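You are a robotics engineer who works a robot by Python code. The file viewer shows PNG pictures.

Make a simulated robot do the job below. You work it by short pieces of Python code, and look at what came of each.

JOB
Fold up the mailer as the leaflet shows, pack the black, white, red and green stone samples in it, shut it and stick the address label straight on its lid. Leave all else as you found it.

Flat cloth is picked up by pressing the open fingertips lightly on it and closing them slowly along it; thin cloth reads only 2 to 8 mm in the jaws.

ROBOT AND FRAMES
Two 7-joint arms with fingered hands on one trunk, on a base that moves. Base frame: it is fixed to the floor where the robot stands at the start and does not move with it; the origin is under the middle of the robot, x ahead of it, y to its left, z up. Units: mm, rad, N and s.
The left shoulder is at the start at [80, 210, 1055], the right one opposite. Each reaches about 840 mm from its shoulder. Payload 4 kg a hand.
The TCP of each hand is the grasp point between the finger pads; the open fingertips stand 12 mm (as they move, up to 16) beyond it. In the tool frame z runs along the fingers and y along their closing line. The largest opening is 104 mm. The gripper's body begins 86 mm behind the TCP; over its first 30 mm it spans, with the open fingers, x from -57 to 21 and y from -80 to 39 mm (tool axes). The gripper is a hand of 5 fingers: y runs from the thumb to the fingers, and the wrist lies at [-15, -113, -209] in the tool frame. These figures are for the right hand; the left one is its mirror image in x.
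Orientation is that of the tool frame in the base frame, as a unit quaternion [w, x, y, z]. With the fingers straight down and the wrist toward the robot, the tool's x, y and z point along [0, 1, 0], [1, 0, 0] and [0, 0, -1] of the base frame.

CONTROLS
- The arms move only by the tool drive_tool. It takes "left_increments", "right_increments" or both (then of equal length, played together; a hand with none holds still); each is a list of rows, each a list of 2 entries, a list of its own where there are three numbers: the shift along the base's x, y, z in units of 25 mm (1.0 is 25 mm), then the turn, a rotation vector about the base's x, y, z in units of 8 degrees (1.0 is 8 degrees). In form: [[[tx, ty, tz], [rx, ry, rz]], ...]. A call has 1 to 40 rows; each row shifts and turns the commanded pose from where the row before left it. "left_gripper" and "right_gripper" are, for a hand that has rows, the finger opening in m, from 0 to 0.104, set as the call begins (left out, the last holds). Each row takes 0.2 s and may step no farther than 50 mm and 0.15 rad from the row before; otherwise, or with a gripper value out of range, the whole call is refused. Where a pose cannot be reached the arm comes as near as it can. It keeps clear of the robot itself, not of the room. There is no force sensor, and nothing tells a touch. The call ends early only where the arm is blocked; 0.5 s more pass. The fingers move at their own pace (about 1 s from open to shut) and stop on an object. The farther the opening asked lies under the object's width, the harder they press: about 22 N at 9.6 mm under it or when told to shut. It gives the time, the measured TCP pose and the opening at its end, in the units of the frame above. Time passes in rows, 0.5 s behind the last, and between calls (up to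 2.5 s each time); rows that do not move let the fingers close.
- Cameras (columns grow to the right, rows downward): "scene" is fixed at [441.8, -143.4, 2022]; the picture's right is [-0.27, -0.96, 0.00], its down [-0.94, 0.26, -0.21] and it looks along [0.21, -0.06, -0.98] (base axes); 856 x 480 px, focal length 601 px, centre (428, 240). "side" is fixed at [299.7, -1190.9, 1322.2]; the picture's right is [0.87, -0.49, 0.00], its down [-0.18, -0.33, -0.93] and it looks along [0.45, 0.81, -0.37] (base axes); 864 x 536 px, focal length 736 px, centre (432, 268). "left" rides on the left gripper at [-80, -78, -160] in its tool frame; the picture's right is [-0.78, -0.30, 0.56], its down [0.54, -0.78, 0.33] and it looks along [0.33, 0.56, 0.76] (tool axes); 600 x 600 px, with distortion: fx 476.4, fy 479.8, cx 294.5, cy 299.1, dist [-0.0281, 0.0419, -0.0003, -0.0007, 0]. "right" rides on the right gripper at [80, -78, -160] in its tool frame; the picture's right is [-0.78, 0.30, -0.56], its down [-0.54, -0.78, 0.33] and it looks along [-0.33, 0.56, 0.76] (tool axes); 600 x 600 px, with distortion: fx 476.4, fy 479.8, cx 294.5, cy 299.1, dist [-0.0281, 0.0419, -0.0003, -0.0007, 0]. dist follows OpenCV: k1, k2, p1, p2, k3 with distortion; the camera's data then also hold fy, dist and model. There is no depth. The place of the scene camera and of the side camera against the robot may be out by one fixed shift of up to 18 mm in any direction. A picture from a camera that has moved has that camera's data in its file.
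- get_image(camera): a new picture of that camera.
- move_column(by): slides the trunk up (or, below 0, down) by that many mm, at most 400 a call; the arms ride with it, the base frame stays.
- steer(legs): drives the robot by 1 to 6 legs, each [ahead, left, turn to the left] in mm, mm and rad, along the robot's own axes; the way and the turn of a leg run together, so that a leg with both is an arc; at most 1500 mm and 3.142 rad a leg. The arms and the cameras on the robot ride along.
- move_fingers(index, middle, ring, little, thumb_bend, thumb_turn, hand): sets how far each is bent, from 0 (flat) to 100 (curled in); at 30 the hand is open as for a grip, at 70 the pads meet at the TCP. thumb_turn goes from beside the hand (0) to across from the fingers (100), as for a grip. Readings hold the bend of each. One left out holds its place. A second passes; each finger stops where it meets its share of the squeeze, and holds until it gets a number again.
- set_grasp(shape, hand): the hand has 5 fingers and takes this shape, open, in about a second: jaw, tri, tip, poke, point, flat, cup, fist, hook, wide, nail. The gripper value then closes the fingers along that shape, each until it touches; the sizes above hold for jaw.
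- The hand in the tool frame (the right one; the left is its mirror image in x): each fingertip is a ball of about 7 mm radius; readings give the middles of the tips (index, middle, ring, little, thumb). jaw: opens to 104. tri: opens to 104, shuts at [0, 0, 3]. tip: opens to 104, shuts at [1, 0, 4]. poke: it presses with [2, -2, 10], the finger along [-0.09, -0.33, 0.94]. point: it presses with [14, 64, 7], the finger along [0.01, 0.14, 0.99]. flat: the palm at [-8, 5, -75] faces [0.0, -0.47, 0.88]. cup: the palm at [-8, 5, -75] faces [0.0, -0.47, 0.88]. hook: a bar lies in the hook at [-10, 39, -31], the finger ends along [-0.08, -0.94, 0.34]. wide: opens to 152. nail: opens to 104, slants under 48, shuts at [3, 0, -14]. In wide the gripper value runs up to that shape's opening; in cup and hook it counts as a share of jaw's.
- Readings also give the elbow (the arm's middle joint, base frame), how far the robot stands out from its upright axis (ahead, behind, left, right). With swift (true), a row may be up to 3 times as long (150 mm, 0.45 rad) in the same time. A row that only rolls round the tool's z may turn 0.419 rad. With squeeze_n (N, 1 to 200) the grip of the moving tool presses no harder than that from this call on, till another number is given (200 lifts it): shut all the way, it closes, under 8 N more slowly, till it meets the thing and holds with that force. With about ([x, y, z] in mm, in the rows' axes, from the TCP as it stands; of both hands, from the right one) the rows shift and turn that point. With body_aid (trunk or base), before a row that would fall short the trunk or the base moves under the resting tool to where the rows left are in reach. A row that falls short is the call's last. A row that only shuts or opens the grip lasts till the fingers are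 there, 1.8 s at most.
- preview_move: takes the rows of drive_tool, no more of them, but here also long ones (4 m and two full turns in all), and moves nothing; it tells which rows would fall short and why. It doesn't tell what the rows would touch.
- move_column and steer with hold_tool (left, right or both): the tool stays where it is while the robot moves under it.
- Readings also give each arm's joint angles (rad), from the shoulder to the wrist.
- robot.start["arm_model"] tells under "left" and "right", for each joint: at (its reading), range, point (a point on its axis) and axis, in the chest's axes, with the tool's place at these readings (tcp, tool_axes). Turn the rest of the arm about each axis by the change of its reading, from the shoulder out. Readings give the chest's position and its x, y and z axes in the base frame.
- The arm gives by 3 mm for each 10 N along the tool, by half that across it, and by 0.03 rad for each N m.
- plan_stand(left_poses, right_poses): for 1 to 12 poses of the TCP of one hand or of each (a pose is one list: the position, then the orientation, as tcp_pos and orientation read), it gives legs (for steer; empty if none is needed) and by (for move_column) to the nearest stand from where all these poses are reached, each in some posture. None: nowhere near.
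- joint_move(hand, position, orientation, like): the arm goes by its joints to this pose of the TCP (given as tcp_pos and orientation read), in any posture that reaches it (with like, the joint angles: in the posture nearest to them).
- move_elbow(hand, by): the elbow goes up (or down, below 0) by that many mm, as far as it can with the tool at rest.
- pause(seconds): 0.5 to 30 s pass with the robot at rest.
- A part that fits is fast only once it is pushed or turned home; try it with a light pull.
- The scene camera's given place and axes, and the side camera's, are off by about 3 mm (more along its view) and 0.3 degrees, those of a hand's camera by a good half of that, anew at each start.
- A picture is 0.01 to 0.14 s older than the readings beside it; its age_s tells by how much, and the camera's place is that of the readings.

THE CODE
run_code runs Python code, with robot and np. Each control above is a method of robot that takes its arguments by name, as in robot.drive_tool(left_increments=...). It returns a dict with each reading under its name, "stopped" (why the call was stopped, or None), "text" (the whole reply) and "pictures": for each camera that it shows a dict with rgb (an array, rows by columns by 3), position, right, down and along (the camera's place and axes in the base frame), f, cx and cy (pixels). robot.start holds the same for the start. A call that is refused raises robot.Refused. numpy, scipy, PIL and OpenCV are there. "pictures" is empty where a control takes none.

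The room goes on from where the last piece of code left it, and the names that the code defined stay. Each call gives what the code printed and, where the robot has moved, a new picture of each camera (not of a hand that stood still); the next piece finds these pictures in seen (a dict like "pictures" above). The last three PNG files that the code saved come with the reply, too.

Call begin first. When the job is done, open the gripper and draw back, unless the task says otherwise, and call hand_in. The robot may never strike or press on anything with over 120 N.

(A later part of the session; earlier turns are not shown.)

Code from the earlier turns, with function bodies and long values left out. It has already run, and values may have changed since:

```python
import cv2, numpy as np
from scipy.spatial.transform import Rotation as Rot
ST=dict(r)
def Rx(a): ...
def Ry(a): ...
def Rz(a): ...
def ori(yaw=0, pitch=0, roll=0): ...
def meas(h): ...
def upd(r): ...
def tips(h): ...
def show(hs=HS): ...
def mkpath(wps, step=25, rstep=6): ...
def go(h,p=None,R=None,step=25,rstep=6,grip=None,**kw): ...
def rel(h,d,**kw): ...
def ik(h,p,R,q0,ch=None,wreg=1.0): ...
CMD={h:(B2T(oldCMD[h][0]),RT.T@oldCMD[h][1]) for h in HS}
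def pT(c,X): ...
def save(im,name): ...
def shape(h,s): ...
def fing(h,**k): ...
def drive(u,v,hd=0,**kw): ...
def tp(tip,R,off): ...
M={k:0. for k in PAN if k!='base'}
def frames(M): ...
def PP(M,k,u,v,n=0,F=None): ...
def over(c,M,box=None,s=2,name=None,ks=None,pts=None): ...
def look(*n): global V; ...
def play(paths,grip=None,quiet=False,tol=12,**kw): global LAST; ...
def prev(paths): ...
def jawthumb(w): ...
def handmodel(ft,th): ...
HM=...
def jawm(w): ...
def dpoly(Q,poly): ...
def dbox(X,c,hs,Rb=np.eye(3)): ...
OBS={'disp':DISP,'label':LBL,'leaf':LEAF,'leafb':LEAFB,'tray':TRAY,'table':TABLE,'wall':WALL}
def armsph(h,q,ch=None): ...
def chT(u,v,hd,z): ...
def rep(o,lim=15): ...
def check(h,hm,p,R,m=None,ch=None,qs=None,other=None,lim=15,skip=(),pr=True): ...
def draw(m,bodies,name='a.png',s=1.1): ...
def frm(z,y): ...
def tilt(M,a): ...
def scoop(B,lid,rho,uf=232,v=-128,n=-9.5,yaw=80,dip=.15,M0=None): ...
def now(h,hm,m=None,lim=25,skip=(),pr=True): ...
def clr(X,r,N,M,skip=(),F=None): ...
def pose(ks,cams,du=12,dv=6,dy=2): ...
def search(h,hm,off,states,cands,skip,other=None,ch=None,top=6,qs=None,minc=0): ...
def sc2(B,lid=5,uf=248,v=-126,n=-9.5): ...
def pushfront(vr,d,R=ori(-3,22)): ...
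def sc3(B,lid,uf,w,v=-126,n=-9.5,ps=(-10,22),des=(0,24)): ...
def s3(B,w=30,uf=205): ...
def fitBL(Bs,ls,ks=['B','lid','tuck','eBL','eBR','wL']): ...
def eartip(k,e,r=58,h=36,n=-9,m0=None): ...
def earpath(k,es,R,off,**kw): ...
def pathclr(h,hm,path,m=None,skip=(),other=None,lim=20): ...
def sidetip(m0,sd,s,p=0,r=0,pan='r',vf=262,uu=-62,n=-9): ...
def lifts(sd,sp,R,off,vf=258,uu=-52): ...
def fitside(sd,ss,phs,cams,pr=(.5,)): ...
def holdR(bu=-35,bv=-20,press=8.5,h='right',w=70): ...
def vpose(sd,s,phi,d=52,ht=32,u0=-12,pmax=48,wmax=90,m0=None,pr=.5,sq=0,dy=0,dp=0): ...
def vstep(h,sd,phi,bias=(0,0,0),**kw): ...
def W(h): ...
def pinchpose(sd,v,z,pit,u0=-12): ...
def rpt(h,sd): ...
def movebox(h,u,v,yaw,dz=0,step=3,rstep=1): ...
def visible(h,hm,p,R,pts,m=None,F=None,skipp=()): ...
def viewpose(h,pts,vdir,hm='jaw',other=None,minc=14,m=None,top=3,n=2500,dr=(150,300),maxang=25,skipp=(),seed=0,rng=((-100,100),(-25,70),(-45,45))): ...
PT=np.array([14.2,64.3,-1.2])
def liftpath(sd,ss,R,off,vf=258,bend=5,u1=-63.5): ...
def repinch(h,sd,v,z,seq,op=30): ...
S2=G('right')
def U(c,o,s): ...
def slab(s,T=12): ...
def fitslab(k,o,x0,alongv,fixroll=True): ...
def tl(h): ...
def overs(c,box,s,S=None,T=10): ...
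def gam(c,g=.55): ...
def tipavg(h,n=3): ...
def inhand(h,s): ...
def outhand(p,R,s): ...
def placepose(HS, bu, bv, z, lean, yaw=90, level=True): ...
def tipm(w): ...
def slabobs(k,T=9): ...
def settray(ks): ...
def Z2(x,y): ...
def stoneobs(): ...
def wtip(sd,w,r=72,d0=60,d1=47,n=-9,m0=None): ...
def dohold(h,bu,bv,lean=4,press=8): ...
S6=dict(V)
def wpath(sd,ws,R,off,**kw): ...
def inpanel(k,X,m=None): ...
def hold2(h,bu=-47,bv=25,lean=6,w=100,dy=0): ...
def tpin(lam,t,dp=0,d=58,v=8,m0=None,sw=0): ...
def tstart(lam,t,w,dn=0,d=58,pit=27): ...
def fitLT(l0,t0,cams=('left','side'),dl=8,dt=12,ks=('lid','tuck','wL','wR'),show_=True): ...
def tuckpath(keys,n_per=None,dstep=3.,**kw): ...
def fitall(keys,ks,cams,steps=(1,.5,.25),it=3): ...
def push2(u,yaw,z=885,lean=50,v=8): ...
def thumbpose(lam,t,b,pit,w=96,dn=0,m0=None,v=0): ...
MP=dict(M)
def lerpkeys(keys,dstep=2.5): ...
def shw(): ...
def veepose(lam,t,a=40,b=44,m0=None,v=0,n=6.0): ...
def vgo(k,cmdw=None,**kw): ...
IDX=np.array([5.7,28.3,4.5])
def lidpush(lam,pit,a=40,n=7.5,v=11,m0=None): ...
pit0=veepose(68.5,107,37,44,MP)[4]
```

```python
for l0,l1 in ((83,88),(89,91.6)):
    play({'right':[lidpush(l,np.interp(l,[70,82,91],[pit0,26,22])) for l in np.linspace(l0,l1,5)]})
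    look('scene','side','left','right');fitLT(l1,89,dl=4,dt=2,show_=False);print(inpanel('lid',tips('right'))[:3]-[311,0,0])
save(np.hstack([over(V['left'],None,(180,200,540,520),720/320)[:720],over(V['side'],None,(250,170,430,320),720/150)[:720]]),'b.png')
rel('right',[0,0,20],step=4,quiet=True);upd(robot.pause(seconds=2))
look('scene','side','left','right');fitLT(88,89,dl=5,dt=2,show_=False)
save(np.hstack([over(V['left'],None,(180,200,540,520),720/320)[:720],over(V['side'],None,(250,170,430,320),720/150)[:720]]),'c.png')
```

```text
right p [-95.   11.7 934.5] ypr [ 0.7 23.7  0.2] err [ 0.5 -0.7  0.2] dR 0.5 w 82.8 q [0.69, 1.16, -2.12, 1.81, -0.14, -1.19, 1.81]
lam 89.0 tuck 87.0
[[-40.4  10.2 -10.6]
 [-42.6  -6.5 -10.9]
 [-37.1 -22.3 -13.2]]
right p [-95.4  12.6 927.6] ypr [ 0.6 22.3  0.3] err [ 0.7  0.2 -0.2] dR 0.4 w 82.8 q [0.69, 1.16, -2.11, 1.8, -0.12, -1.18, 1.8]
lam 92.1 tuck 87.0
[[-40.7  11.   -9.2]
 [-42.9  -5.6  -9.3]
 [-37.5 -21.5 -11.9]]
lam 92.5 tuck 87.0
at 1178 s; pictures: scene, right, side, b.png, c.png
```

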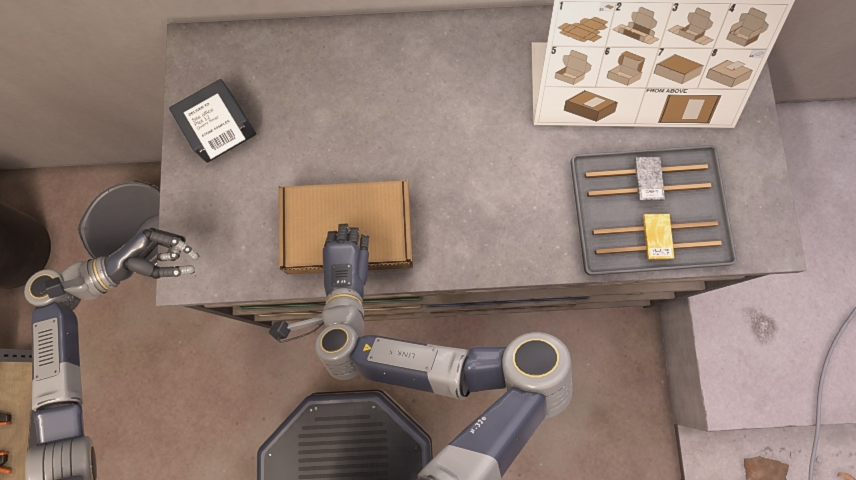

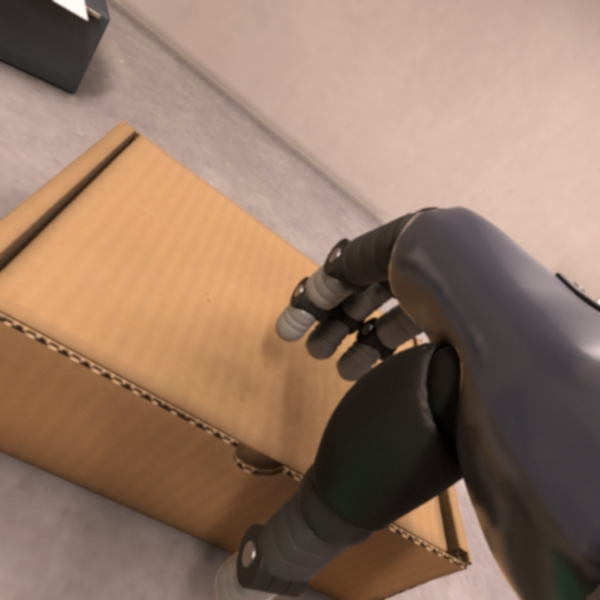

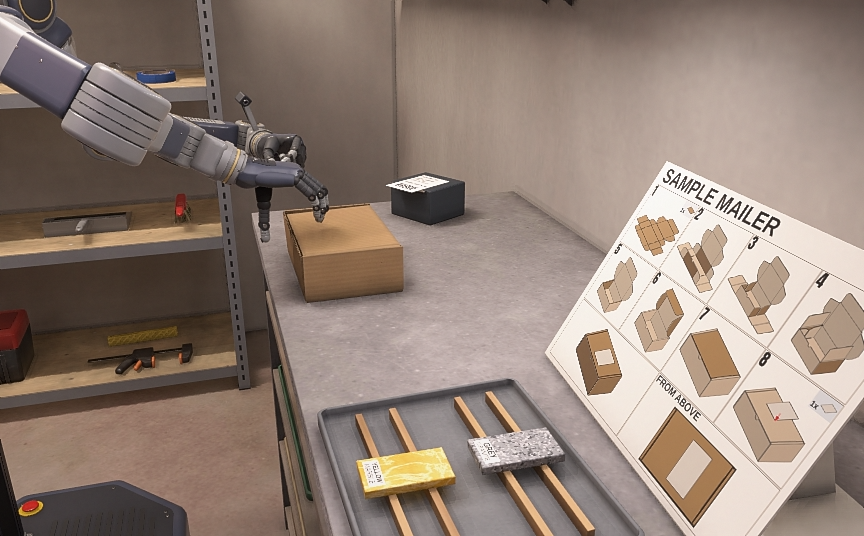

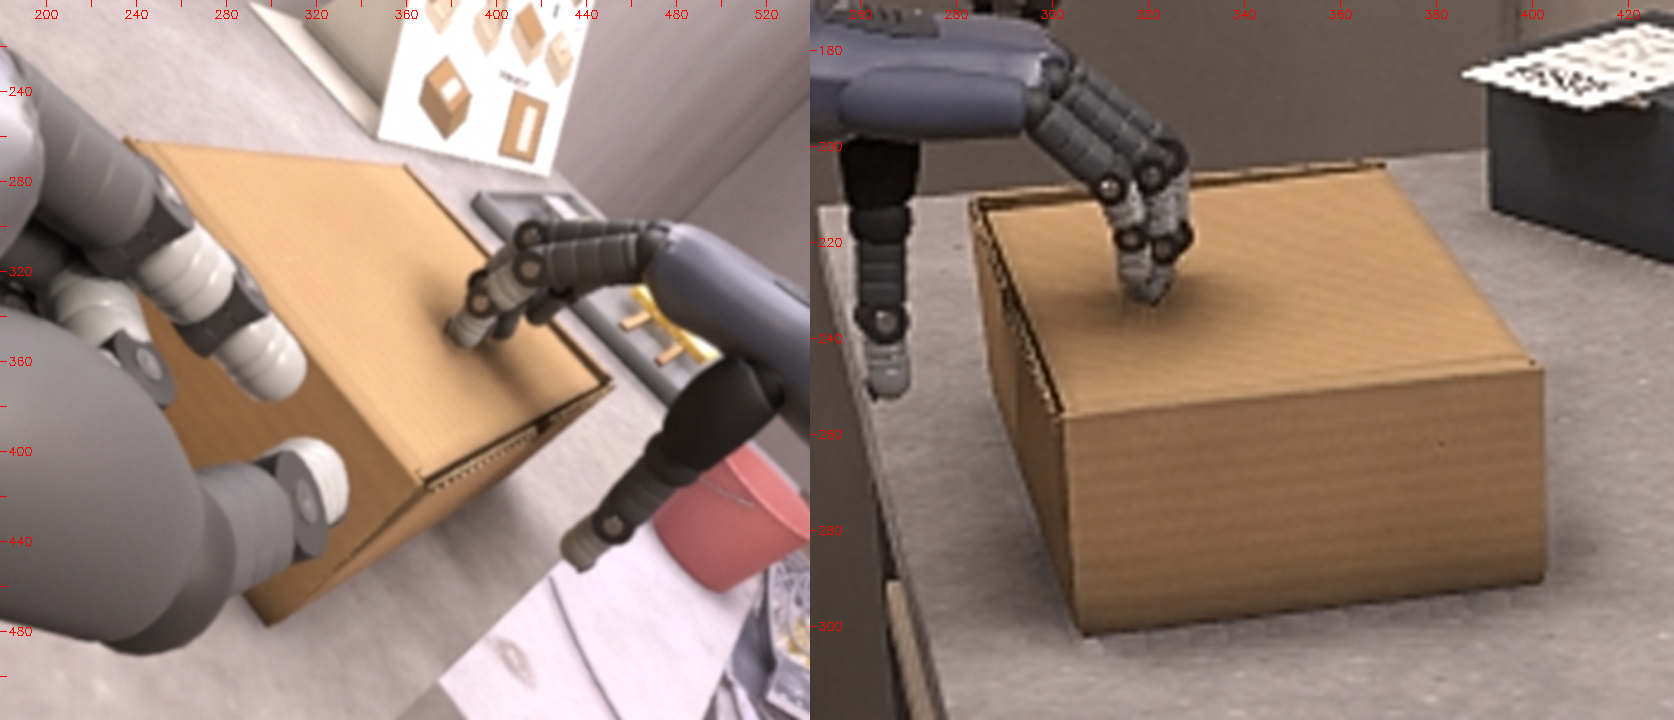

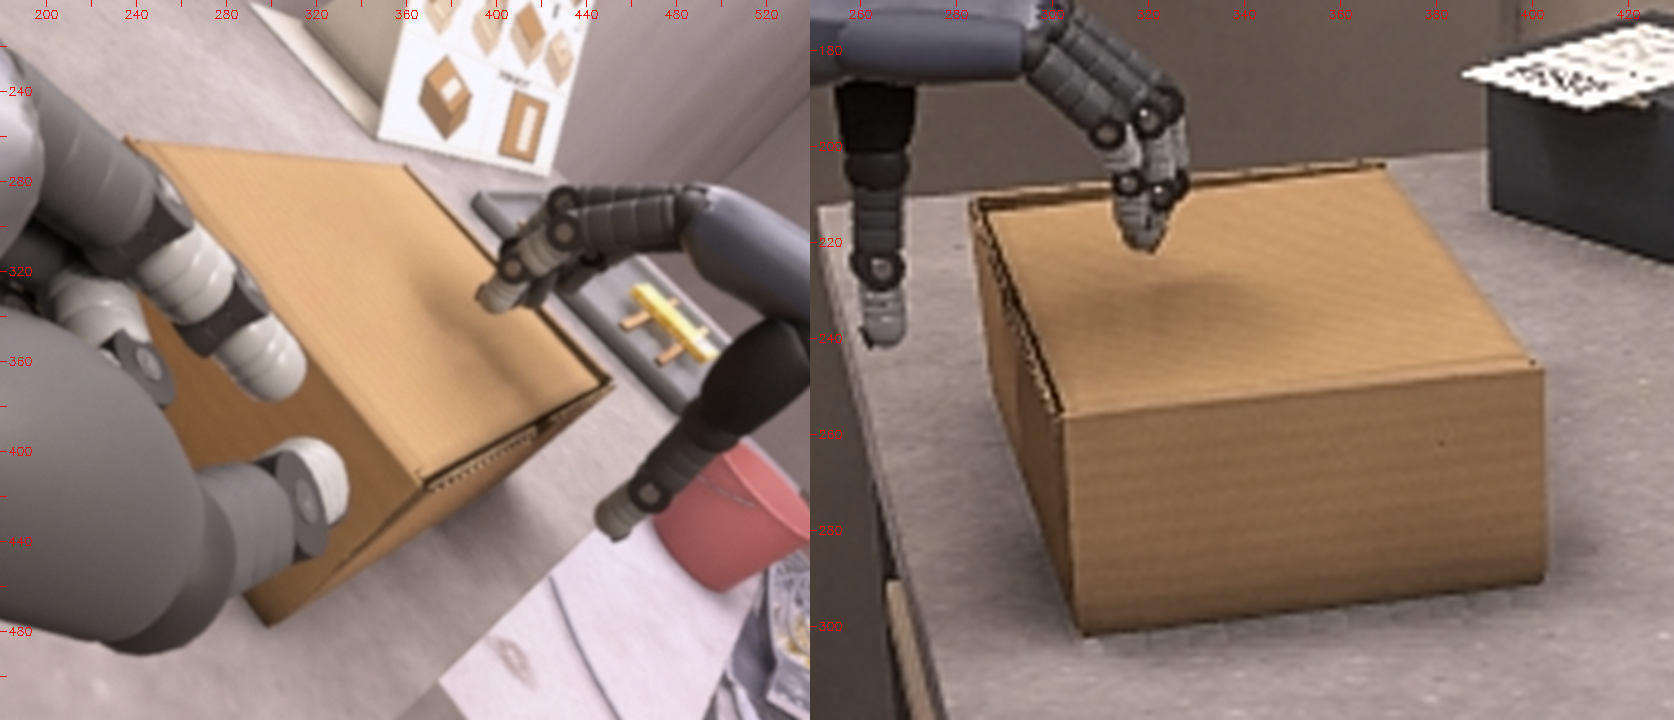

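```python
shape('right','jaw') if False else None
rel('right',[-30,0,110],quiet=True);shape('right','jaw')
M['lid']=93.7;M['tuck']=87
print(S2.keys() if isinstance(S2,dict) else type(S2))
ims=[]
for nm in ('S1','S2','S3','S4','S5'):
    s=globals()[nm]
    for k,c in (s.items() if 'rgb' not in s else [('x',s)]):
        if k in('right','left','x'): ims.append(cv2.putText(cv2.resize(c['rgb'],(300,300)).copy(),nm+k,(5,20),0,.7,(255,0,0),2))
while len(ims)%5: ims.append(np.zeros_like(ims[0]))
save(np.vstack([np.hstack(ims[i:i+5]) for i in range(0,len(ims),5)]),'a.png')
look('side','scene');save(cv2.resize(V['side']['rgb'][330:536,560:864],None,fx=4,fy=4,interpolation=cv2.INTER_CUBIC),'b.png')
save(cv2.resize(V['scene']['rgb'][0:135,525:800],None,fx=5,fy=5,interpolation=cv2.INTER_CUBIC),'c.png')
```

```text
dict_keys(['position', 'right', 'down', 'along', 'f', 'cx', 'cy', 'fy', 'dist', 'model', 'age_s', 'rgb'])
at 1181 s; pictures: scene, right, side, a.png, b.png, c.png
```

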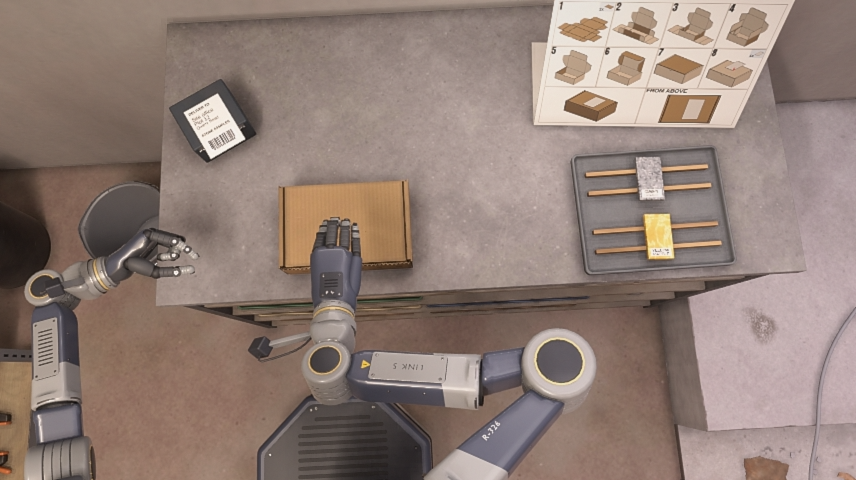

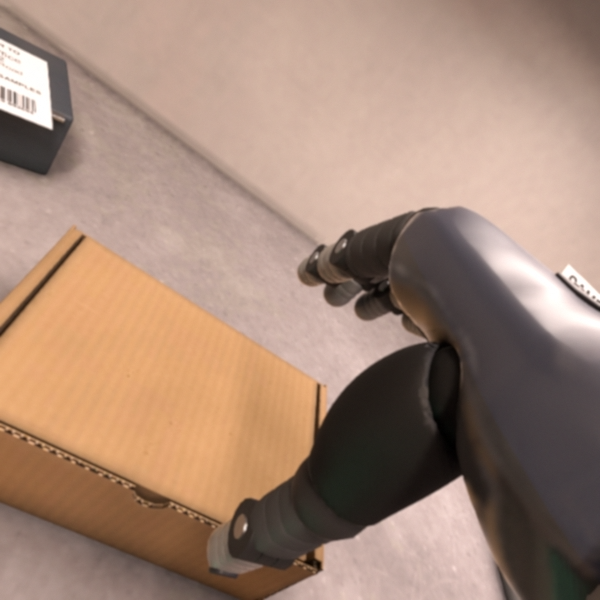

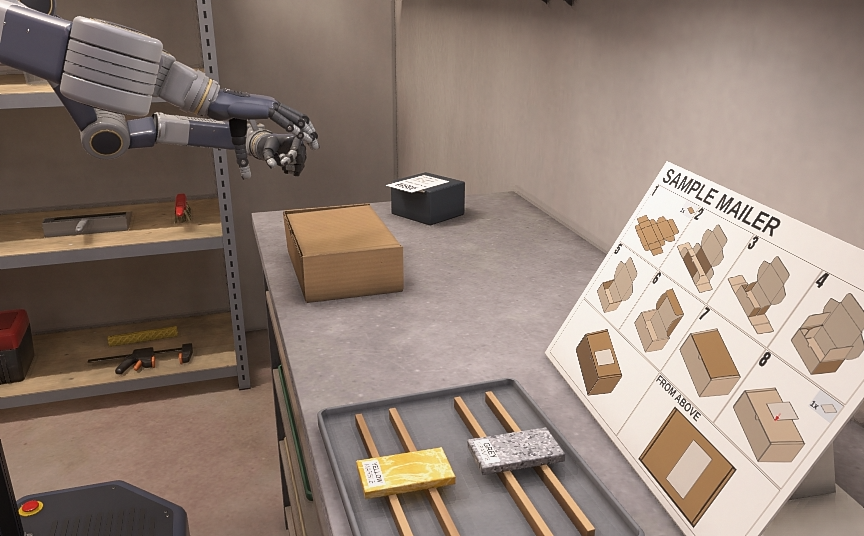

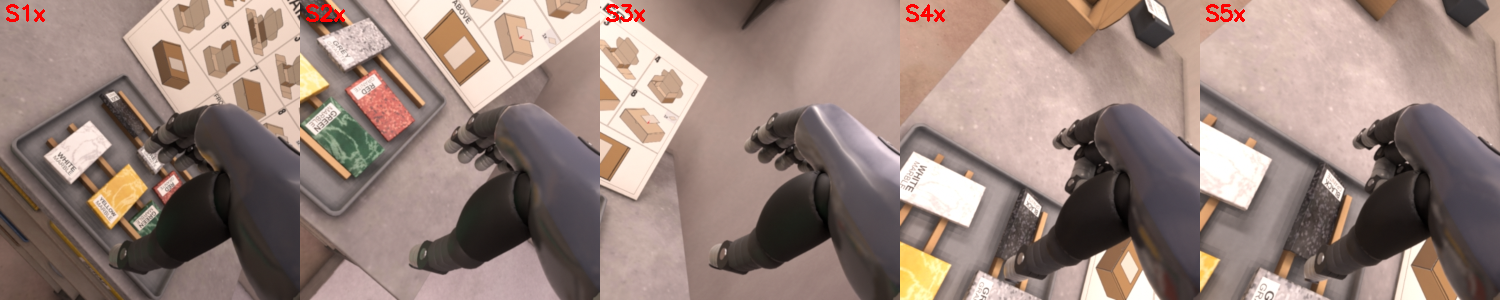

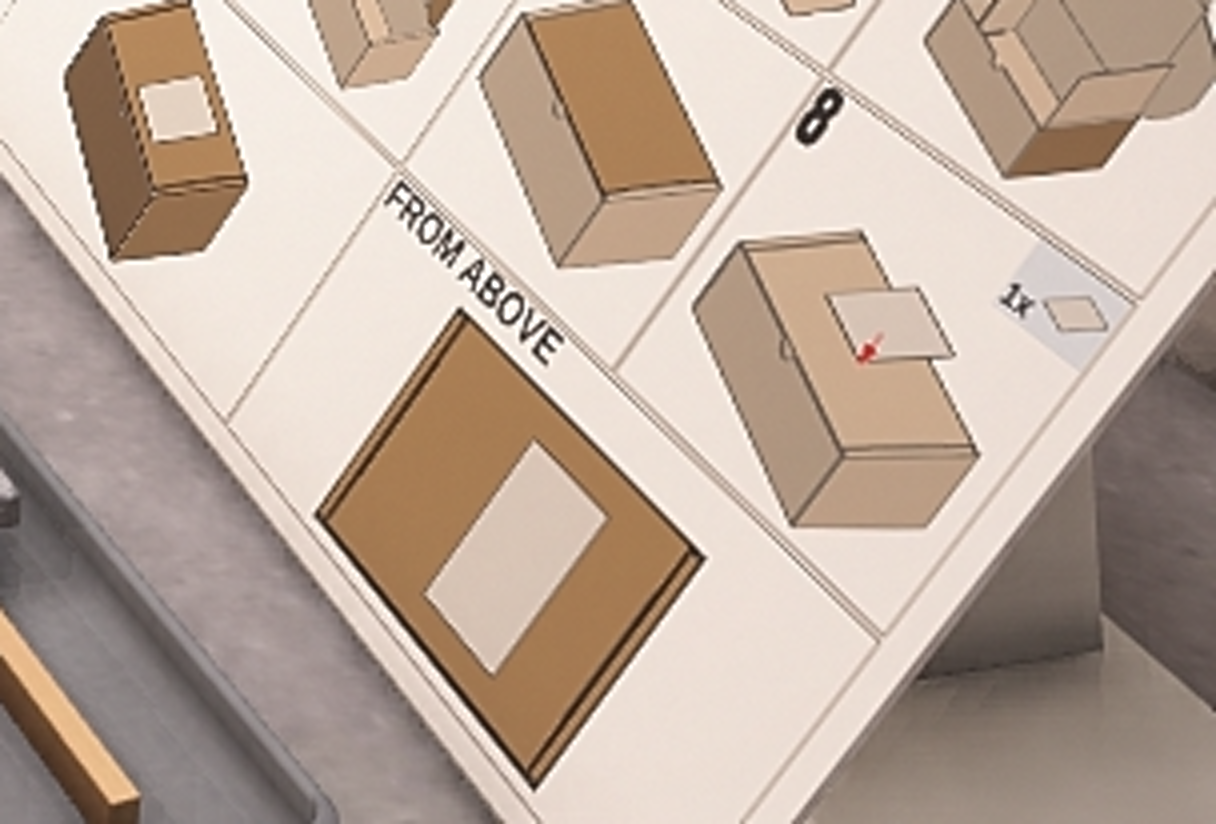

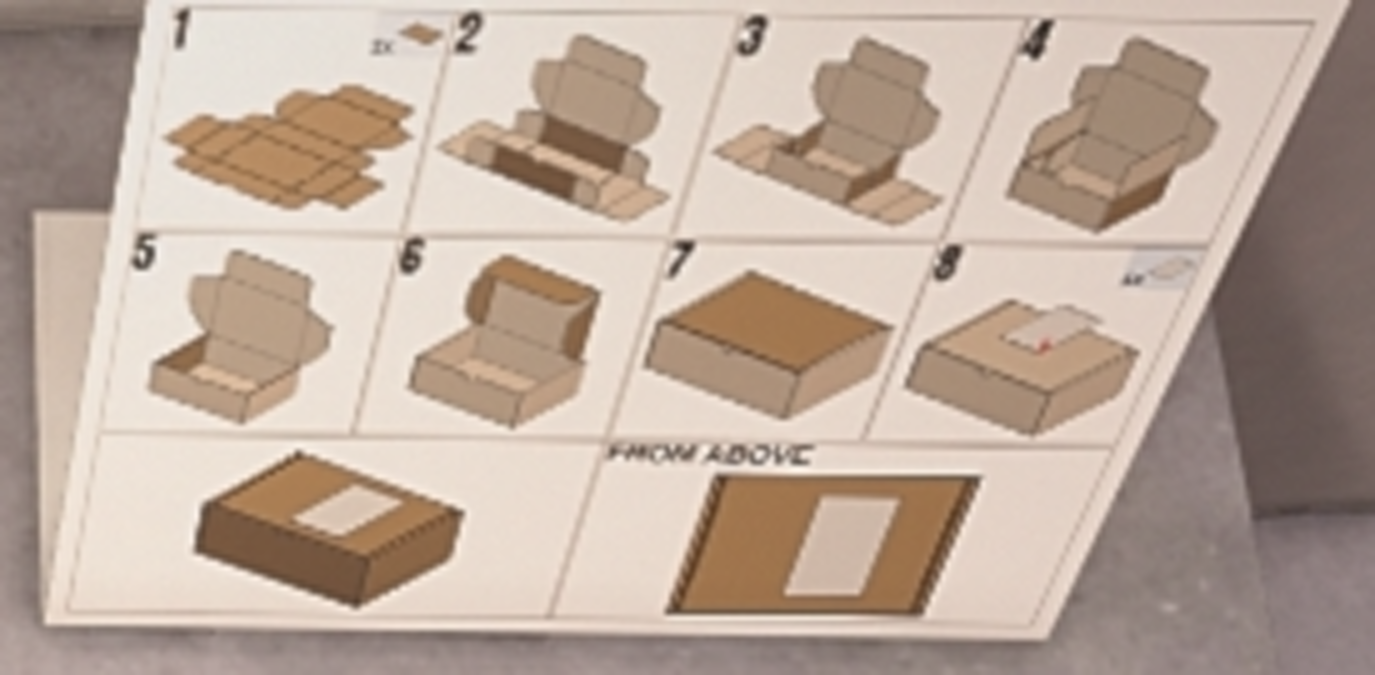

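```python
box=np.float32([[80,124.5],[80,-124.5],[-80,-124.5],[-80,124.5]])
for bx,lb in (([(461,309),(706,558),(534,791),(316,515)],[(534,437),(608,518),(493,677),(424,594)]),([(711,475),(982,476),(932,615),(665,613)],[(821,495),(900,496),(860,597),(784,596)])):
    H=cv2.getPerspectiveTransform(np.float32(bx),box);q=cv2.perspectiveTransform(np.float32([lb]),H)[0];print(q.round(1),q.mean(0).round(1))
look('left');
LB=np.array([(210,323,925),(247,257,925),(148,200,925),(110.5,265.6,925)],float)
o=viewpose('left',list(LB[2:])+[(140,240,900),LB.mean(0)],[0.85,0.45,-0.25],hm='tip',dr=(200,300),maxang=20,minc=25,skipp=('label','disp'),rng=((-60,60),(-25,70),(-60,40)))
o2=viewpose('left',list(LB[2:])+[(140,240,900),LB.mean(0)],[0.5,-0.85,-0.15],hm='tip',dr=(200,300),maxang=20,minc=25,skipp=('label','disp'),rng=((-100,20),(-25,70),(-80,40)))
```

```text
[[ 57.4  18.9]
 [ 56.  -57.6]
 [-56.7 -58. ]
 [-57.3  17.3]] [ -0.2 -19.9]
[[ 57.6  16.8]
 [ 56.9 -56.1]
 [-59.7 -52. ]
 [-59.1  18.8]] [ -1.1 -18.1]
[10, 34, 31] [106. 289. 944.] d 203 clr 27 ang 3 [0.3, 1.0, -1.5, 0.9, -0.4, -1.0, 1.2]
[2, 27, 33] [113. 269. 949.] d 212 clr 35 ang 7 [0.2, 1.0, -1.4, 0.9, -0.3, -0.9, 0.9]
[17, 54, -16] [ 97. 276. 937.] d 223 clr 34 ang 6 [0.1, 0.5, -0.7, 0.9, 1.6, 0.8, -0.9]
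at 1183 s; pictures: none, as the robot has not moved
```

```python
go('right',[-150,-190,1080],ori(15,15,0),quiet=True)
P1=(np.array([60,255,965.]),ori(8,34,25))
check('left','tip',*P1,lim=80)
pth=mkpath([{'left':([-60,275,1010],ori(-25,38,-25))},{'left':P1}]);prev(pth);c_=pathclr('left','tip',pth['left'],lim=60);assert c_>25
play(pth);look('left','scene','side');L1=V['left'];save(cv2.resize(L1['rgb'],None,fx=1.8,fy=1.8,interpolation=cv2.INTER_CUBIC),'a.png')
```

```text
left [ 60. 255. 965.] ik 0 [0.4, 0.8, -1.3, 1.2, -0.5, -1.1, 1.0] rL/cam:59 pL/cam:59 label/f0d:59 sL/cam:60 lid/cam:62 wL/cam:62 eFL/cam:63 F/cam:64 tuck/cam:66 disp/f0d:73 table/td:77
every row is in reach
left fingertips at the last pose, as now bent (base frame): [[902.0, 163.0, 968.0], [862.0, 160.0, 1003.0], [855.0, 173.0, 1014.0], [851.0, 182.0, 1024.0], [882.0, 170.0, 957.0]]
left 20 rows: rL/cam@19:59 pL/cam@19:59 label/f0d@19:59 sL/cam@19:60
left p [ 59.7 254.2 967. ] ypr [ 8.1 34.1 25.3] err [-0.3 -0.8  2. ] dR 0.3 w 10.4 q [0.14, 0.56, -0.75, 1.23, -0.76, -0.92, 0.77]
at 1195 s; pictures: scene, right, left, side, a.png
```

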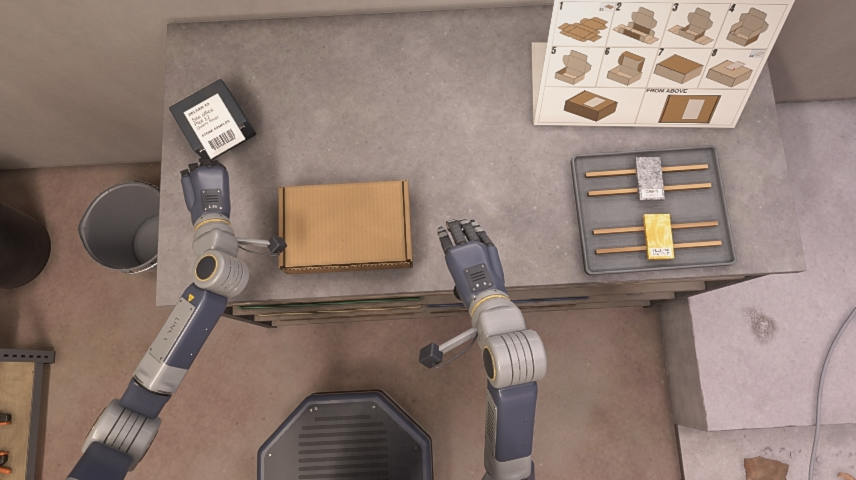

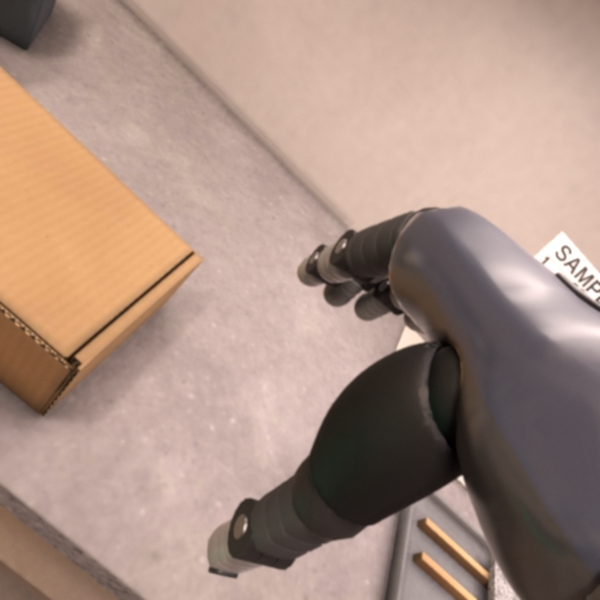

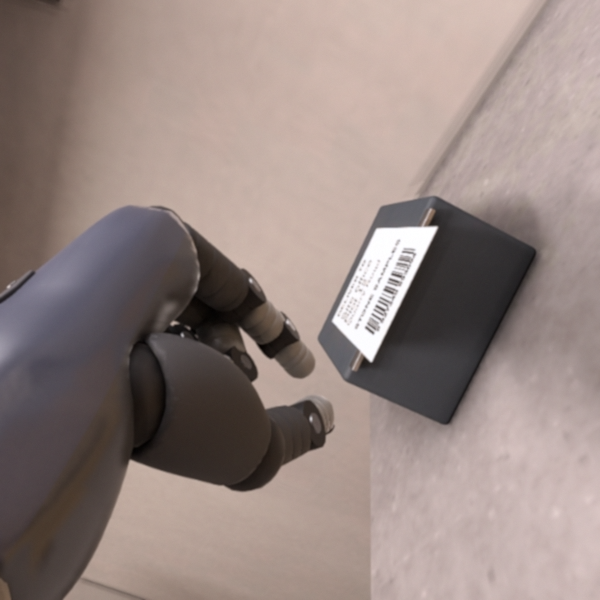

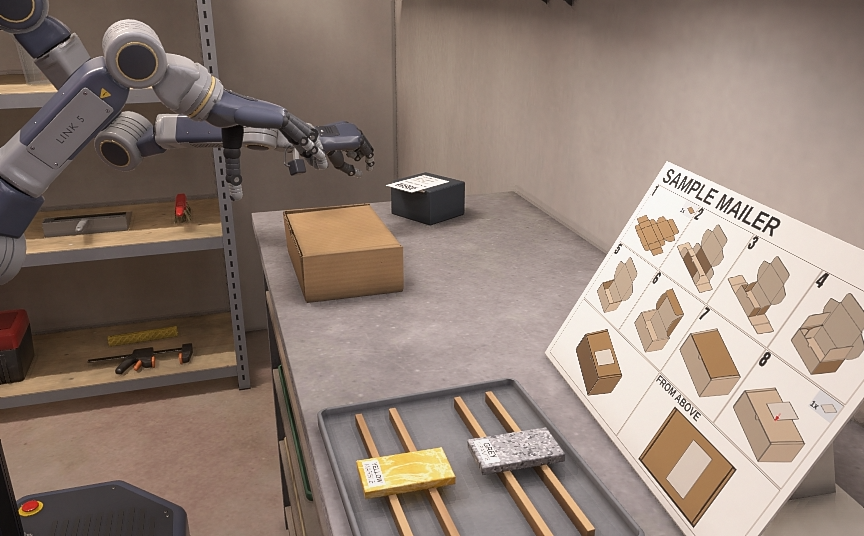

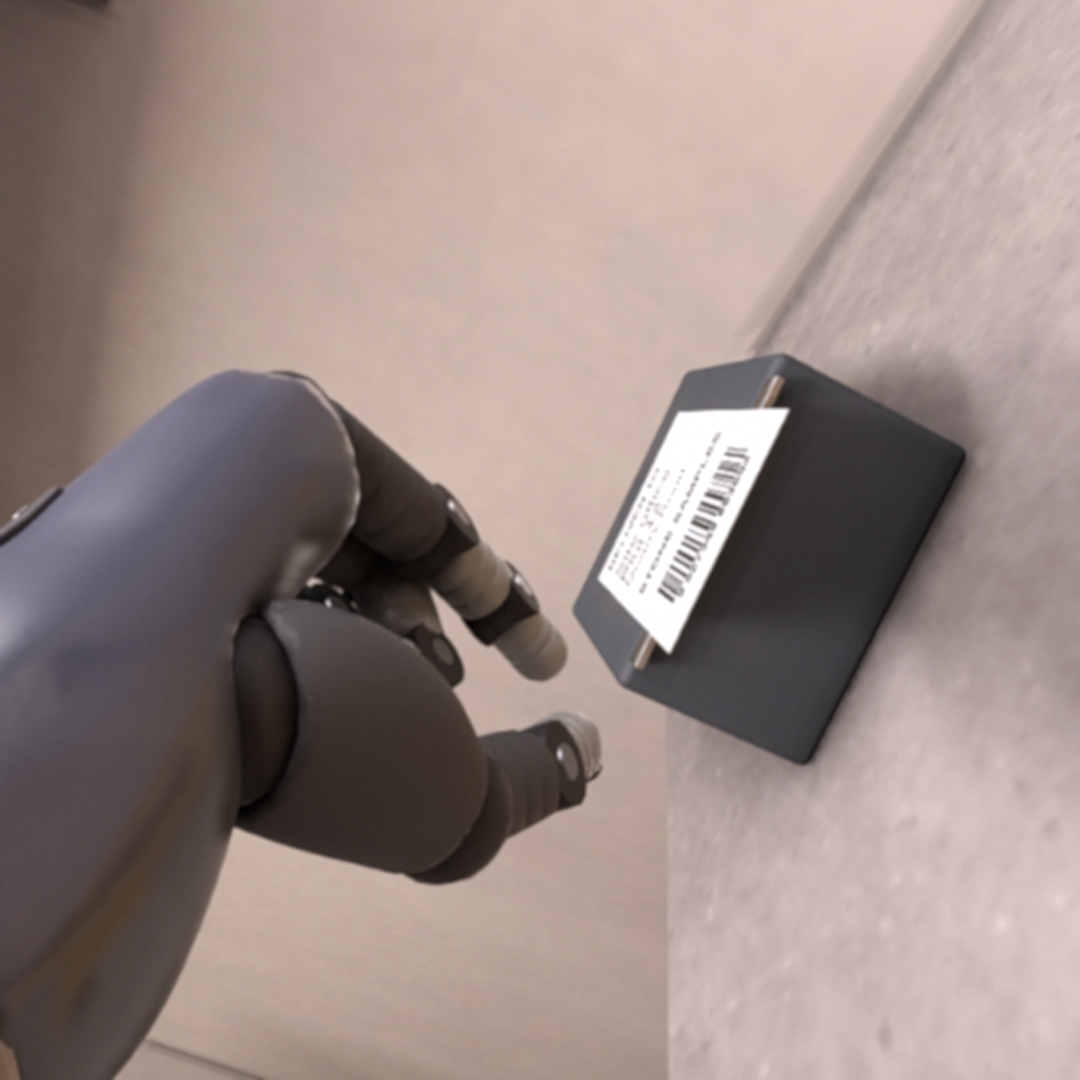

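```python
from scipy.optimize import least_squares
from scipy.ndimage import map_coordinates
LW,LL=76.,114.
def labR(x): return Rz(x[3])@Ry(x[4])@Rx(x[5])
def labC(x,L=None,W=None):
    L=L or LL;W=W or LW
    return np.array([x[:3]+labR(x)@[su*L/2,sv*W/2,0] for su,sv in ((-1,1),(1,1),(1,-1),(-1,-1))])  # near-left, far-left, far-right, near-right
def edgepts(c,C,rng=4,n=14,edges=(0,1,2,3),sign=1,thr=6,chan=None):
    g=cv2.GaussianBlur(c['rgb'].astype(np.float32),(0,0),.6);g=g.mean(2) if chan is None else g[...,chan];out=[]
    ctr=pT(c,C.mean(0)[None])[0]
    for e in edges:
        for s in np.linspace(.08,.92,n):
            X=C[e]+(C[(e+1)%4]-C[e])*s;p=pT(c,X[None])[0];d=pT(c,(X+(C[(e+1)%4]-C[e])*.01)[None])[0]-p;nn=np.array([-d[1],d[0]])/np.linalg.norm(d)
            if nn@(p-ctr)<0: nn=-nn
            if not(5<p[0]<g.shape[1]-5 and 5<p[1]<g.shape[0]-5): continue
            t=np.arange(-rng,rng+.01,.25);v=map_coordinates(g,[p[1]+t*nn[1],p[0]+t*nn[0]],order=3,mode='nearest');dv=-sign*np.gradient(v,t);i=dv.argmax()
            if dv[i]>thr and 0<i<len(t)-1:
                w=np.clip(dv-dv[i]*.6,0,None);w[abs(t-t[i])>1.5]=0;out.append((e,p+nn*(w@t/w.sum())))
    return out
def fitlab(x0,cams,free=(0,1,2,3,4,5),rngs=(5,3,2),size=False,edges=None,**kw):
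    x=np.r_[np.array(x0[:6],float),LL,LW];free=list(free)+([6,7] if size else [])
    for rng in rngs:
        obs=[(c,edgepts(c,labC(x,x[6],x[7]),rng,edges=(edges or {}).get(i,(0,1,2,3)),**kw)) for i,c in enumerate(cams)]
        def res(z):
            y=x.copy();y[free]=z;C=labC(y,y[6],y[7]);r=[]
            for c,ob in obs:
                P=[pT(c,np.linspace(C[e],C[(e+1)%4],9)) for e in range(4)]
                for e,p in ob:
                    j=min(np.linalg.norm(P[e]-p,axis=1).argmin(),7);d=P[e][j+1]-P[e][j];r.append(((p-P[e][j])[0]*d[1]-(p-P[e][j])[1]*d[0])/np.linalg.norm(d))
            return np.array(r)
        s=least_squares(res,x[free],loss='cauchy',f_scale=.5);x[free]=s.x
    print(np.round(x,1),'n',[len(o) for c,o in obs],'med %.2f'%np.median(abs(res(s.x))));return x
def overl(c,x,s=4,pad=25,size=None):
    C=labC(x,*(x[6:8] if len(x)>6 else (None,None)));p=pT(c,C);H,W=c['rgb'].shape[:2]
    box=(max(int(p[:,0].min()-pad),0),max(int(p[:,1].min()-pad),0),min(int(p[:,0].max()+pad),W),min(int(p[:,1].max()+pad),H))
    s=(size or 600)/max(box[2]-box[0],box[3]-box[1]);im=over(c,None,box,s)
    X=np.vstack([np.linspace(C[i],C[(i+1)%4],8) for i in range(4)]);q=(pT(c,X)-box[:2]+.5)*s-.5
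    cv2.polylines(im,[np.round(q*16).astype(np.int32)],True,(255,0,0),1,cv2.LINE_AA,4)
    o=np.zeros((size or 600,size or 600,3),np.uint8);h,w=min(im.shape[0],o.shape[0]),min(im.shape[1],o.shape[1]);o[:h,:w]=im[:h,:w];return o
x0=np.array([179,261.5,925,29.5,0,0])
XL=fitlab(x0,[V['scene'],V['side'],L1,S6['left']],size=True,rngs=(7,4,2,2))
save(np.hstack([overl(c,XL,size=450) for c in (V['scene'],V['side'],L1,S6['left'])]),'a.png')
def palmup(yaw,tilt=0): return Rz(yaw)@Ry(tilt)@np.array([[0,0,1.],[-1,0,0],[0,-1,0]])
print(np.linalg.det(palmup(0)))
pk=XL[:3]+labR(XL)@[-57+14,0,0];Rk=palmup(XL[3])
for ch in (None,chT(-560,100,0,1294),chT(-560,0,0,1294),chT(-560,0,0,1220)):
    for q0 in ([.3,.5,-.8,1.2,1.6,-.3,1.6],[.3,.5,-.8,1.2,-1.6,-.3,-1.6]):
        check('left',tipm(30),tp(pk,Rk,[0,0,3.5]),Rk,ch=ch,qs=np.array(q0),lim=40)
```

```text
[178.5 261.3 924.9  29.6  -0.2   0.  115.4  76.6] n [56, 56, 56, 21] med 0.12
1.0
left [138. 238. 925.] ik 0 [-0.4, 1.1, -0.2, 0.2, 2.3, 0.8, 1.5] label/td:13 disp/f0d:15 sL/palm:17 pL/palm:19 B/palm:19 eBL/palm:21 table/f0p:21 rL/palm:23 lid/palm:25 wL/palm:26
left [138. 238. 925.] ik 0 [-0.4, 1.0, -0.2, 0.2, -0.9, -0.8, -1.7] label/td:13 disp/f0d:15 sL/palm:17 pL/palm:19 B/palm:19 eBL/palm:21 table/f0p:21 rL/palm:23 lid/palm:25 wL/palm:26
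left [138. 238. 925.] ik 0 [-0.3, 0.7, -0.3, 0.7, 2.5, 1.0, 1.3] label/td:13 disp/f0d:15 sL/palm:17 pL/palm:19 B/palm:19 eBL/palm:21 table/f0p:21 rL/palm:23 lid/palm:25 wL/palm:26
left [138. 238. 925.] ik 0 [-0.3, 0.7, -0.4, 0.7, -0.7, -1.0, -1.8] label/td:13 disp/f0d:15 sL/palm:17 pL/palm:19 B/palm:19 eBL/palm:21 table/f0p:21 rL/palm:23 lid/palm:25 wL/palm:26
left [138. 238. 925.] ik 0 [0.0, 0.6, -0.4, 0.9, 2.6, 0.9, 1.1] label/td:13 disp/f0d:15 sL/palm:17 pL/palm:19 B/palm:19 eBL/palm:21 table/f0p:21 rL/palm:23 lid/palm:25 wL/palm:26
left [138. 238. 925.] ik 0 [0.0, 0.6, -0.5, 0.9, -0.5, -1.0, -2.0] label/td:13 disp/f0d:15 sL/palm:17 pL/palm:19 B/palm:19 eBL/palm:21 table/f0p:21 rL/palm:23 lid/palm:25 wL/palm:26
left [138. 238. 925.] ik 0 [0.0, 0.7, -0.4, 1.1, 2.7, 1.1, 1.0] label/td:13 disp/f0d:15 sL/palm:17 pL/palm:19 B/palm:19 eBL/palm:21 table/f0p:21 rL/palm:23 lid/palm:25 wL/palm:26
left [138. 238. 925.] ik 0 [0.1, 0.7, -0.5, 1.1, -0.5, -1.1, -2.2] label/td:13 disp/f0d:15 sL/palm:17 pL/palm:19 B/palm:19 eBL/palm:21 table/f0p:21 rL/palm:23 lid/palm:25 wL/palm:26
at 1195 s; pictures: a.png
```

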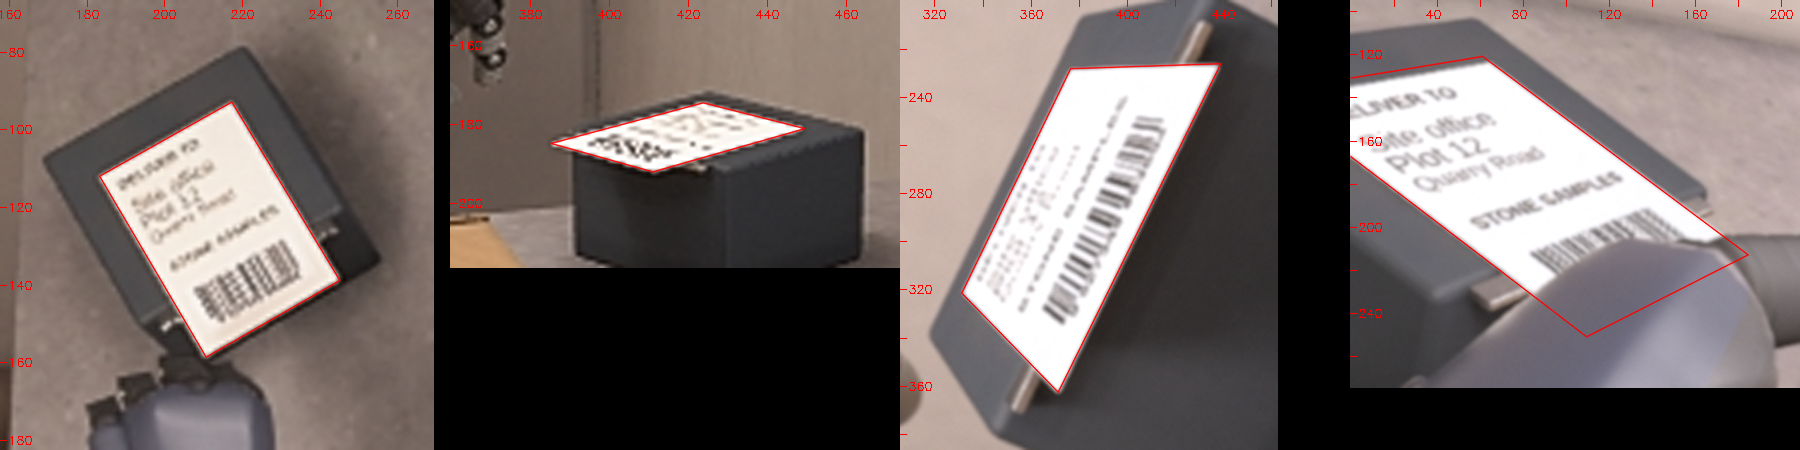

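```python
for k in ('white','stack'): OBS.pop(k,None)
look('scene','side','left','right');fitall(['u','v','yaw'],['F','B','sL','sR','pL','pR'],['scene','side'],steps=(.5,.25),it=2)
def lidpt(bu,bv,n=0):
    Rb,tb=frames(M)['base'];X=tb+Rb@[bu,bv,80];q=inpanel('lid',X);return PP(M,'lid',q[0],q[1],-1.5-n)
print(lidpt(57,-20),lidpt(-57,-20))
def laypose(tilt,gap=0,d=14):
    far=lidpt(57.5,-20,gap);R=palmup(M['yaw'],tilt);return tp(far-R[:,2]*(114-d),R,[0,0,3.5]),R
qp=np.array([0,0.6,-0.5,0.9,-0.5,-1.0,-2.0])
for st in ((-560,0),(-620,-60),(-640,-140)):
    ch=chT(*st,0,1294);print(st)
    for tilt in (10,14):
        lb,q=check('left',tipm(0),*laypose(tilt),ch=ch,qs=qp,lim=25)
stt=[(M,lidpt(48,-20,7.5))]
cands=[(y,p,r) for y in range(0,91,15) for p in range(-10,31,10) for r in range(0,46,15)]
search('right','point',PT,stt,cands,(('lid','f0d'),),other=lb,ch=chT(-620,-60,0,1294),top=6)
print(HM['poke'][0][HM['poke'][1]=='f0d'][-1])
search('right','poke',[2,0,3],stt,cands,(('lid','f0d'),),other=lb,ch=chT(-620,-60,0,1294),top=6)
```

```text
{'u': -33.8, 'v': 8.6, 'yaw': 1.1}
[ 23.6 -10.4 930.7] [-90.2 -12.5 927.4]
(-560, 0)
left [-78. -12. 949.] ik 0 [-0.2, 0.3, -0.7, 1.6, -0.4, -1.4, -2.2] F/f1p:-9 lid/f0m:-8 tuck/f0m:-7
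left [-76. -12. 956.] ik 0 [-0.2, 0.3, -0.7, 1.7, -0.3, -1.5, -2.2] F/f0m:-8 tuck/f0m:-5 lid/f0m:-5
(-620, -60)
left [-78. -12. 949.] ik 0 [-0.0, 0.3, -0.6, 1.6, -0.3, -1.3, -2.4] F/f1p:-9 lid/f0m:-8 tuck/f0m:-7
left [-76. -12. 956.] ik 0 [-0.1, 0.3, -0.6, 1.6, -0.2, -1.4, -2.4] F/f0m:-8 tuck/f0m:-5 lid/f0m:-5
(-640, -140)
left [-78. -12. 949.] ik 0 [0.1, 0.2, -0.5, 1.7, -0.2, -1.2, -2.7] F/f1p:-9 lid/f0m:-8 tuck/f0m:-7
left [-76. -12. 956.] ik 0 [0.1, 0.3, -0.5, 1.7, -0.1, -1.3, -2.7] F/f0m:-8 tuck/f0m:-5 lid/f0m:-5
(75, 0, 0) 16 lid/f0m [[0.1, 1.1, -0.8, 0.6, 1.2, -1.2, -1.1], [0.1, 1.1, -0.8, 0.6, 1.2, -1.2, -1.1]]
(60, 0, 0) 16 lid/f0m [[0.2, 1.0, -0.9, 0.9, 1.1, -1.1, -0.6], [0.2, 1.0, -0.9, 0.9, 1.1, -1.1, -0.6]]
(45, 0, 0) 16 lid/f0m [[0.2, 0.9, -1.0, 1.1, 0.9, -1.0, -0.2], [0.2, 0.9, -1.0, 1.1, 0.9, -1.0, -0.2]]
(75, -10, 0) 15 lid/f0m [[-0.0, 1.2, -0.8, 0.5, 1.2, -1.3, -1.0], [-0.0, 1.2, -0.8, 0.5, 1.2, -1.3, -1.0]]
(60, -10, 0) 15 lid/f0m [[0.1, 1.1, -0.9, 0.8, 1.1, -1.2, -0.6], [0.1, 1.1, -0.9, 0.8, 1.1, -1.2, -0.6]]
(45, -10, 0) 15 lid/f0m [[0.1, 1.0, -1.0, 1.0, 0.9, -1.2, -0.2], [0.1, 1.0, -1.0, 1.0, 0.9, -1.2, -0.2]]
[2.  2.  4.  7.3]
(30, 20, 15) 16 lid/f0m [[0.2, 0.8, -1.0, 1.1, 0.7, -0.6, 0.1], [0.2, 0.8, -1.0, 1.1, 0.7, -0.6, 0.1]]
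(45, 20, 15) 16 lid/f0m [[0.2, 0.8, -0.8, 0.9, 1.2, -0.7, -0.5], [0.2, 0.8, -0.8, 0.9, 1.2, -0.7, -0.5]]
(60, 20, 15) 16 lid/f0m [[0.0, 0.9, -0.6, 0.6, 1.4, -1.0, -1.0], [0.0, 0.9, -0.6, 0.6, 1.4, -1.0, -1.0]]
(15, 20, 15) 16 OTHER/ [[0.1, 0.7, -0.9, 1.2, 0.2, -0.7, 0.7], [0.1, 0.7, -0.9, 1.2, 0.2, -0.7, 0.7]]
(60, 20, 0) 16 lid/tm [[0.1, 0.9, -0.8, 0.9, 1.3, -0.8, -0.9], [0.1, 0.9, -0.8, 0.9, 1.3, -0.8, -0.9]]
(75, 20, 0) 16 lid/tm [[-0.0, 1.0, -0.6, 0.5, 1.5, -1.0, -1.4], [-0.0, 1.0, -0.6, 0.5, 1.5, -1.0, -1.4]]
at 1198 s; pictures: none, as the robot has not moved
```

```python
t_=tl('left');print(t_.round(1))
def tipx(w):
    ft=[[0.5,7+w/2,4]]+[list(t_[i]*[-1,1,1]) for i in (1,2,3)]
    return handmodel(np.array(ft),jawthumb(w))
S,N=tipx(0)
for nm in ('f0p','f0m','f0d','f1p','f1m','f1d','tb','tm','td'): print(nm,S[N==nm][0].round(0),S[N==nm][-1].round(0))
def laypose(tilt,gap=0,d=14,up=True):
    far=lidpt(57.5,-20,gap);R=palmup(M['yaw'],tilt) if up else Rz(M['yaw'])@ori(0,90-tilt,0);return tp(far-R[:,2]*(114-d),R,[0,0,3.5]),R
ch=chT(-620,-60,0,1294)
for up in (True,False):
  for d in (10,14):
    for tilt in (12,16,20,25):
        print(up,d,tilt,end=' ');check('left',tipx(0),*laypose(tilt,d=d,up=up),ch=ch,qs=qp if up else None,lim=12)
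```

```text
[[ -0.5  11.1   4. ]
 [  8.7  -3.6 -47.3]
 [ 25.   -7.2 -54.8]
 [ 37.3  -7.8 -62.2]
 [ -0.2 -13.3   2.8]]
f0p [  7.  33. -80.   9.] [  4.  25. -33.   8.]
f0m [  4.  25. -33.   8.] [ 2. 16. -9.  8.]
f0d [ 2. 16. -9.  8.] [0. 7. 4. 7.]
f1p [-11.  35. -81.   9.] [-10.  26. -32.   8.]
f1m [-10.  26. -32.   8.] [ -9.  -0. -32.   8.]
f1d [ -9.  -0. -32.   8.] [ -9.  -4. -47.   7.]
tb [  4. -26. -88.  15.] [  3. -24. -48.  12.]
tm [  3. -24. -48.  10.] [  1. -13. -15.   9.]
td [  1. -13. -15.   9.] [ 0. -8.  2.  8.]
True 10 12 left [-81. -12. 953.] ik 0 [-0.0, 0.3, -0.6, 1.6, -0.3, -1.3, -2.4] F/f1p:-5 lid/f0m:3 tuck/f0m:3
True 10 16 left [-79. -12. 960.] ik 0 [-0.1, 0.4, -0.6, 1.6, -0.2, -1.4, -2.4] F/f1p:5 tuck/f0m:12 lid/f0m:12
True 10 20 left [-77. -12. 968.] ik 0 [-0.1, 0.4, -0.6, 1.6, -0.1, -1.5, -2.5] 
True 10 25 left [-73. -12. 976.] ik 0 [-0.1, 0.5, -0.6, 1.6, -0.0, -1.6, -2.5] 
True 14 12 left [-77. -12. 952.] ik 0 [-0.0, 0.3, -0.6, 1.6, -0.3, -1.3, -2.4] F/f1p:-6 tuck/f0m:1 lid/f0m:1
True 14 16 left [-75. -12. 959.] ik 0 [-0.1, 0.4, -0.6, 1.6, -0.2, -1.4, -2.4] F/f1p:4 tuck/f1p:9 lid/f1p:9
True 14 20 left [-73. -12. 966.] ik 0 [-0.1, 0.4, -0.6, 1.6, -0.1, -1.5, -2.5] 
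True 14 25 left [-70. -12. 974.] ik 0 [-0.1, 0.5, -0.6, 1.6, -0.0, -1.6, -2.5] 
False 10 12 left [-81. -12. 953.] ik 0 [0.4, 0.1, -1.1, 1.1, 0.8, 1.1, -0.7] F/tm:1 tuck/tm:6 lid/tm:6
False 10 16 left [-79. -12. 960.] ik 0 [0.5, 0.0, -1.1, 1.2, 0.8, 1.0, -0.8] F/tm:10
False 10 20 left [-77. -12. 968.] ik 0 [0.6, 0.0, -1.2, 1.3, 0.8, 0.8, -0.8] 
False 10 25 left [-73. -12. 976.] ik 0 [1.1, -0.2, -1.4, 1.4, 0.5, 0.5, -0.7] 
False 14 12 left [-77. -12. 952.] ik 0 [0.3, 0.1, -1.0, 1.1, 0.8, 1.1, -0.7] F/tm:0 tuck/tm:5 lid/tm:5
False 14 16 left [-75. -12. 959.] ik 0 [0.4, 0.1, -1.1, 1.2, 0.8, 1.0, -0.8] F/tm:9
False 14 20 left [-73. -12. 966.] ik 0 [0.5, 0.0, -1.1, 1.3, 0.9, 0.8, -0.8] 
False 14 25 left [-70. -12. 974.] ik 0 [0.6, 0.0, -1.2, 1.4, 1.0, 0.7, -1.0]
at 1198 s; pictures: none, as the robot has not moved
```

```python
go('left',[-50,360,1070],ori(15,34,0),grip=30,quiet=True)
drive(-575,20);show()
p,R=CMD['left'];ax=R@np.array([-15,113,209.]);ax/=np.linalg.norm(ax)
for sg in (1,-1):
    pth={'left':[(p,Rot.from_rotvec(ax*np.radians(sg*a)).as_matrix()@R) for a in np.arange(7.5,181,7.5)]}
    print(sg);prev(pth);pathclr('left',tipx(30),pth['left'],lim=90);q=np.array(ST['left_joint angles'])
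    for pp_,RR in pth['left'][3::4]: q,e=ik('left',pp_,RR,q,None,wreg=2)
    print(q.round(1),e)
```

```text
base (array([-573.8,   23.7]), np.float64(-0.06588837482578079))
left p [  -7.5  268.4 1072.6] ypr [15.1 34.2 -0. ] err [0. 0. 0.] dR 0.0 w 30.3 q [0.5, 0.24, -0.59, 1.98, -0.32, -1.01, 0.42]
right p [-104.6 -282.3 1078.6] ypr [15.4 15.1  0.1] err [0. 0. 0.] dR 0.0 w 96.0 q [1.36, 0.61, -0.94, 2.04, 0.9, -1.42, -0.21]
1
every row is in reach
left fingertips at the last pose, as now bent (base frame): [[832.0, 192.0, 1050.0], [780.0, 188.0, 1075.0], [771.0, 173.0, 1080.0], [763.0, 162.0, 1081.0], [830.0, 195.0, 1095.0]]
left 24 rows: 
[ 1.1  0.7 -1.5  2.   0.1 -1.2 -2.3] 0.007915029973825951
-1
every row is in reach
left fingertips at the last pose, as now bent (base frame): [[832.0, 193.0, 1050.0], [780.0, 188.0, 1075.0], [771.0, 173.0, 1080.0], [763.0, 162.0, 1081.0], [830.0, 195.0, 1095.0]]
left 24 rows: 
[-0.9  0.4  1.1  2.  -0.2 -1.2  3. ] 0.13961648940979374
at 1205 s; pictures: scene, right, left, side
```

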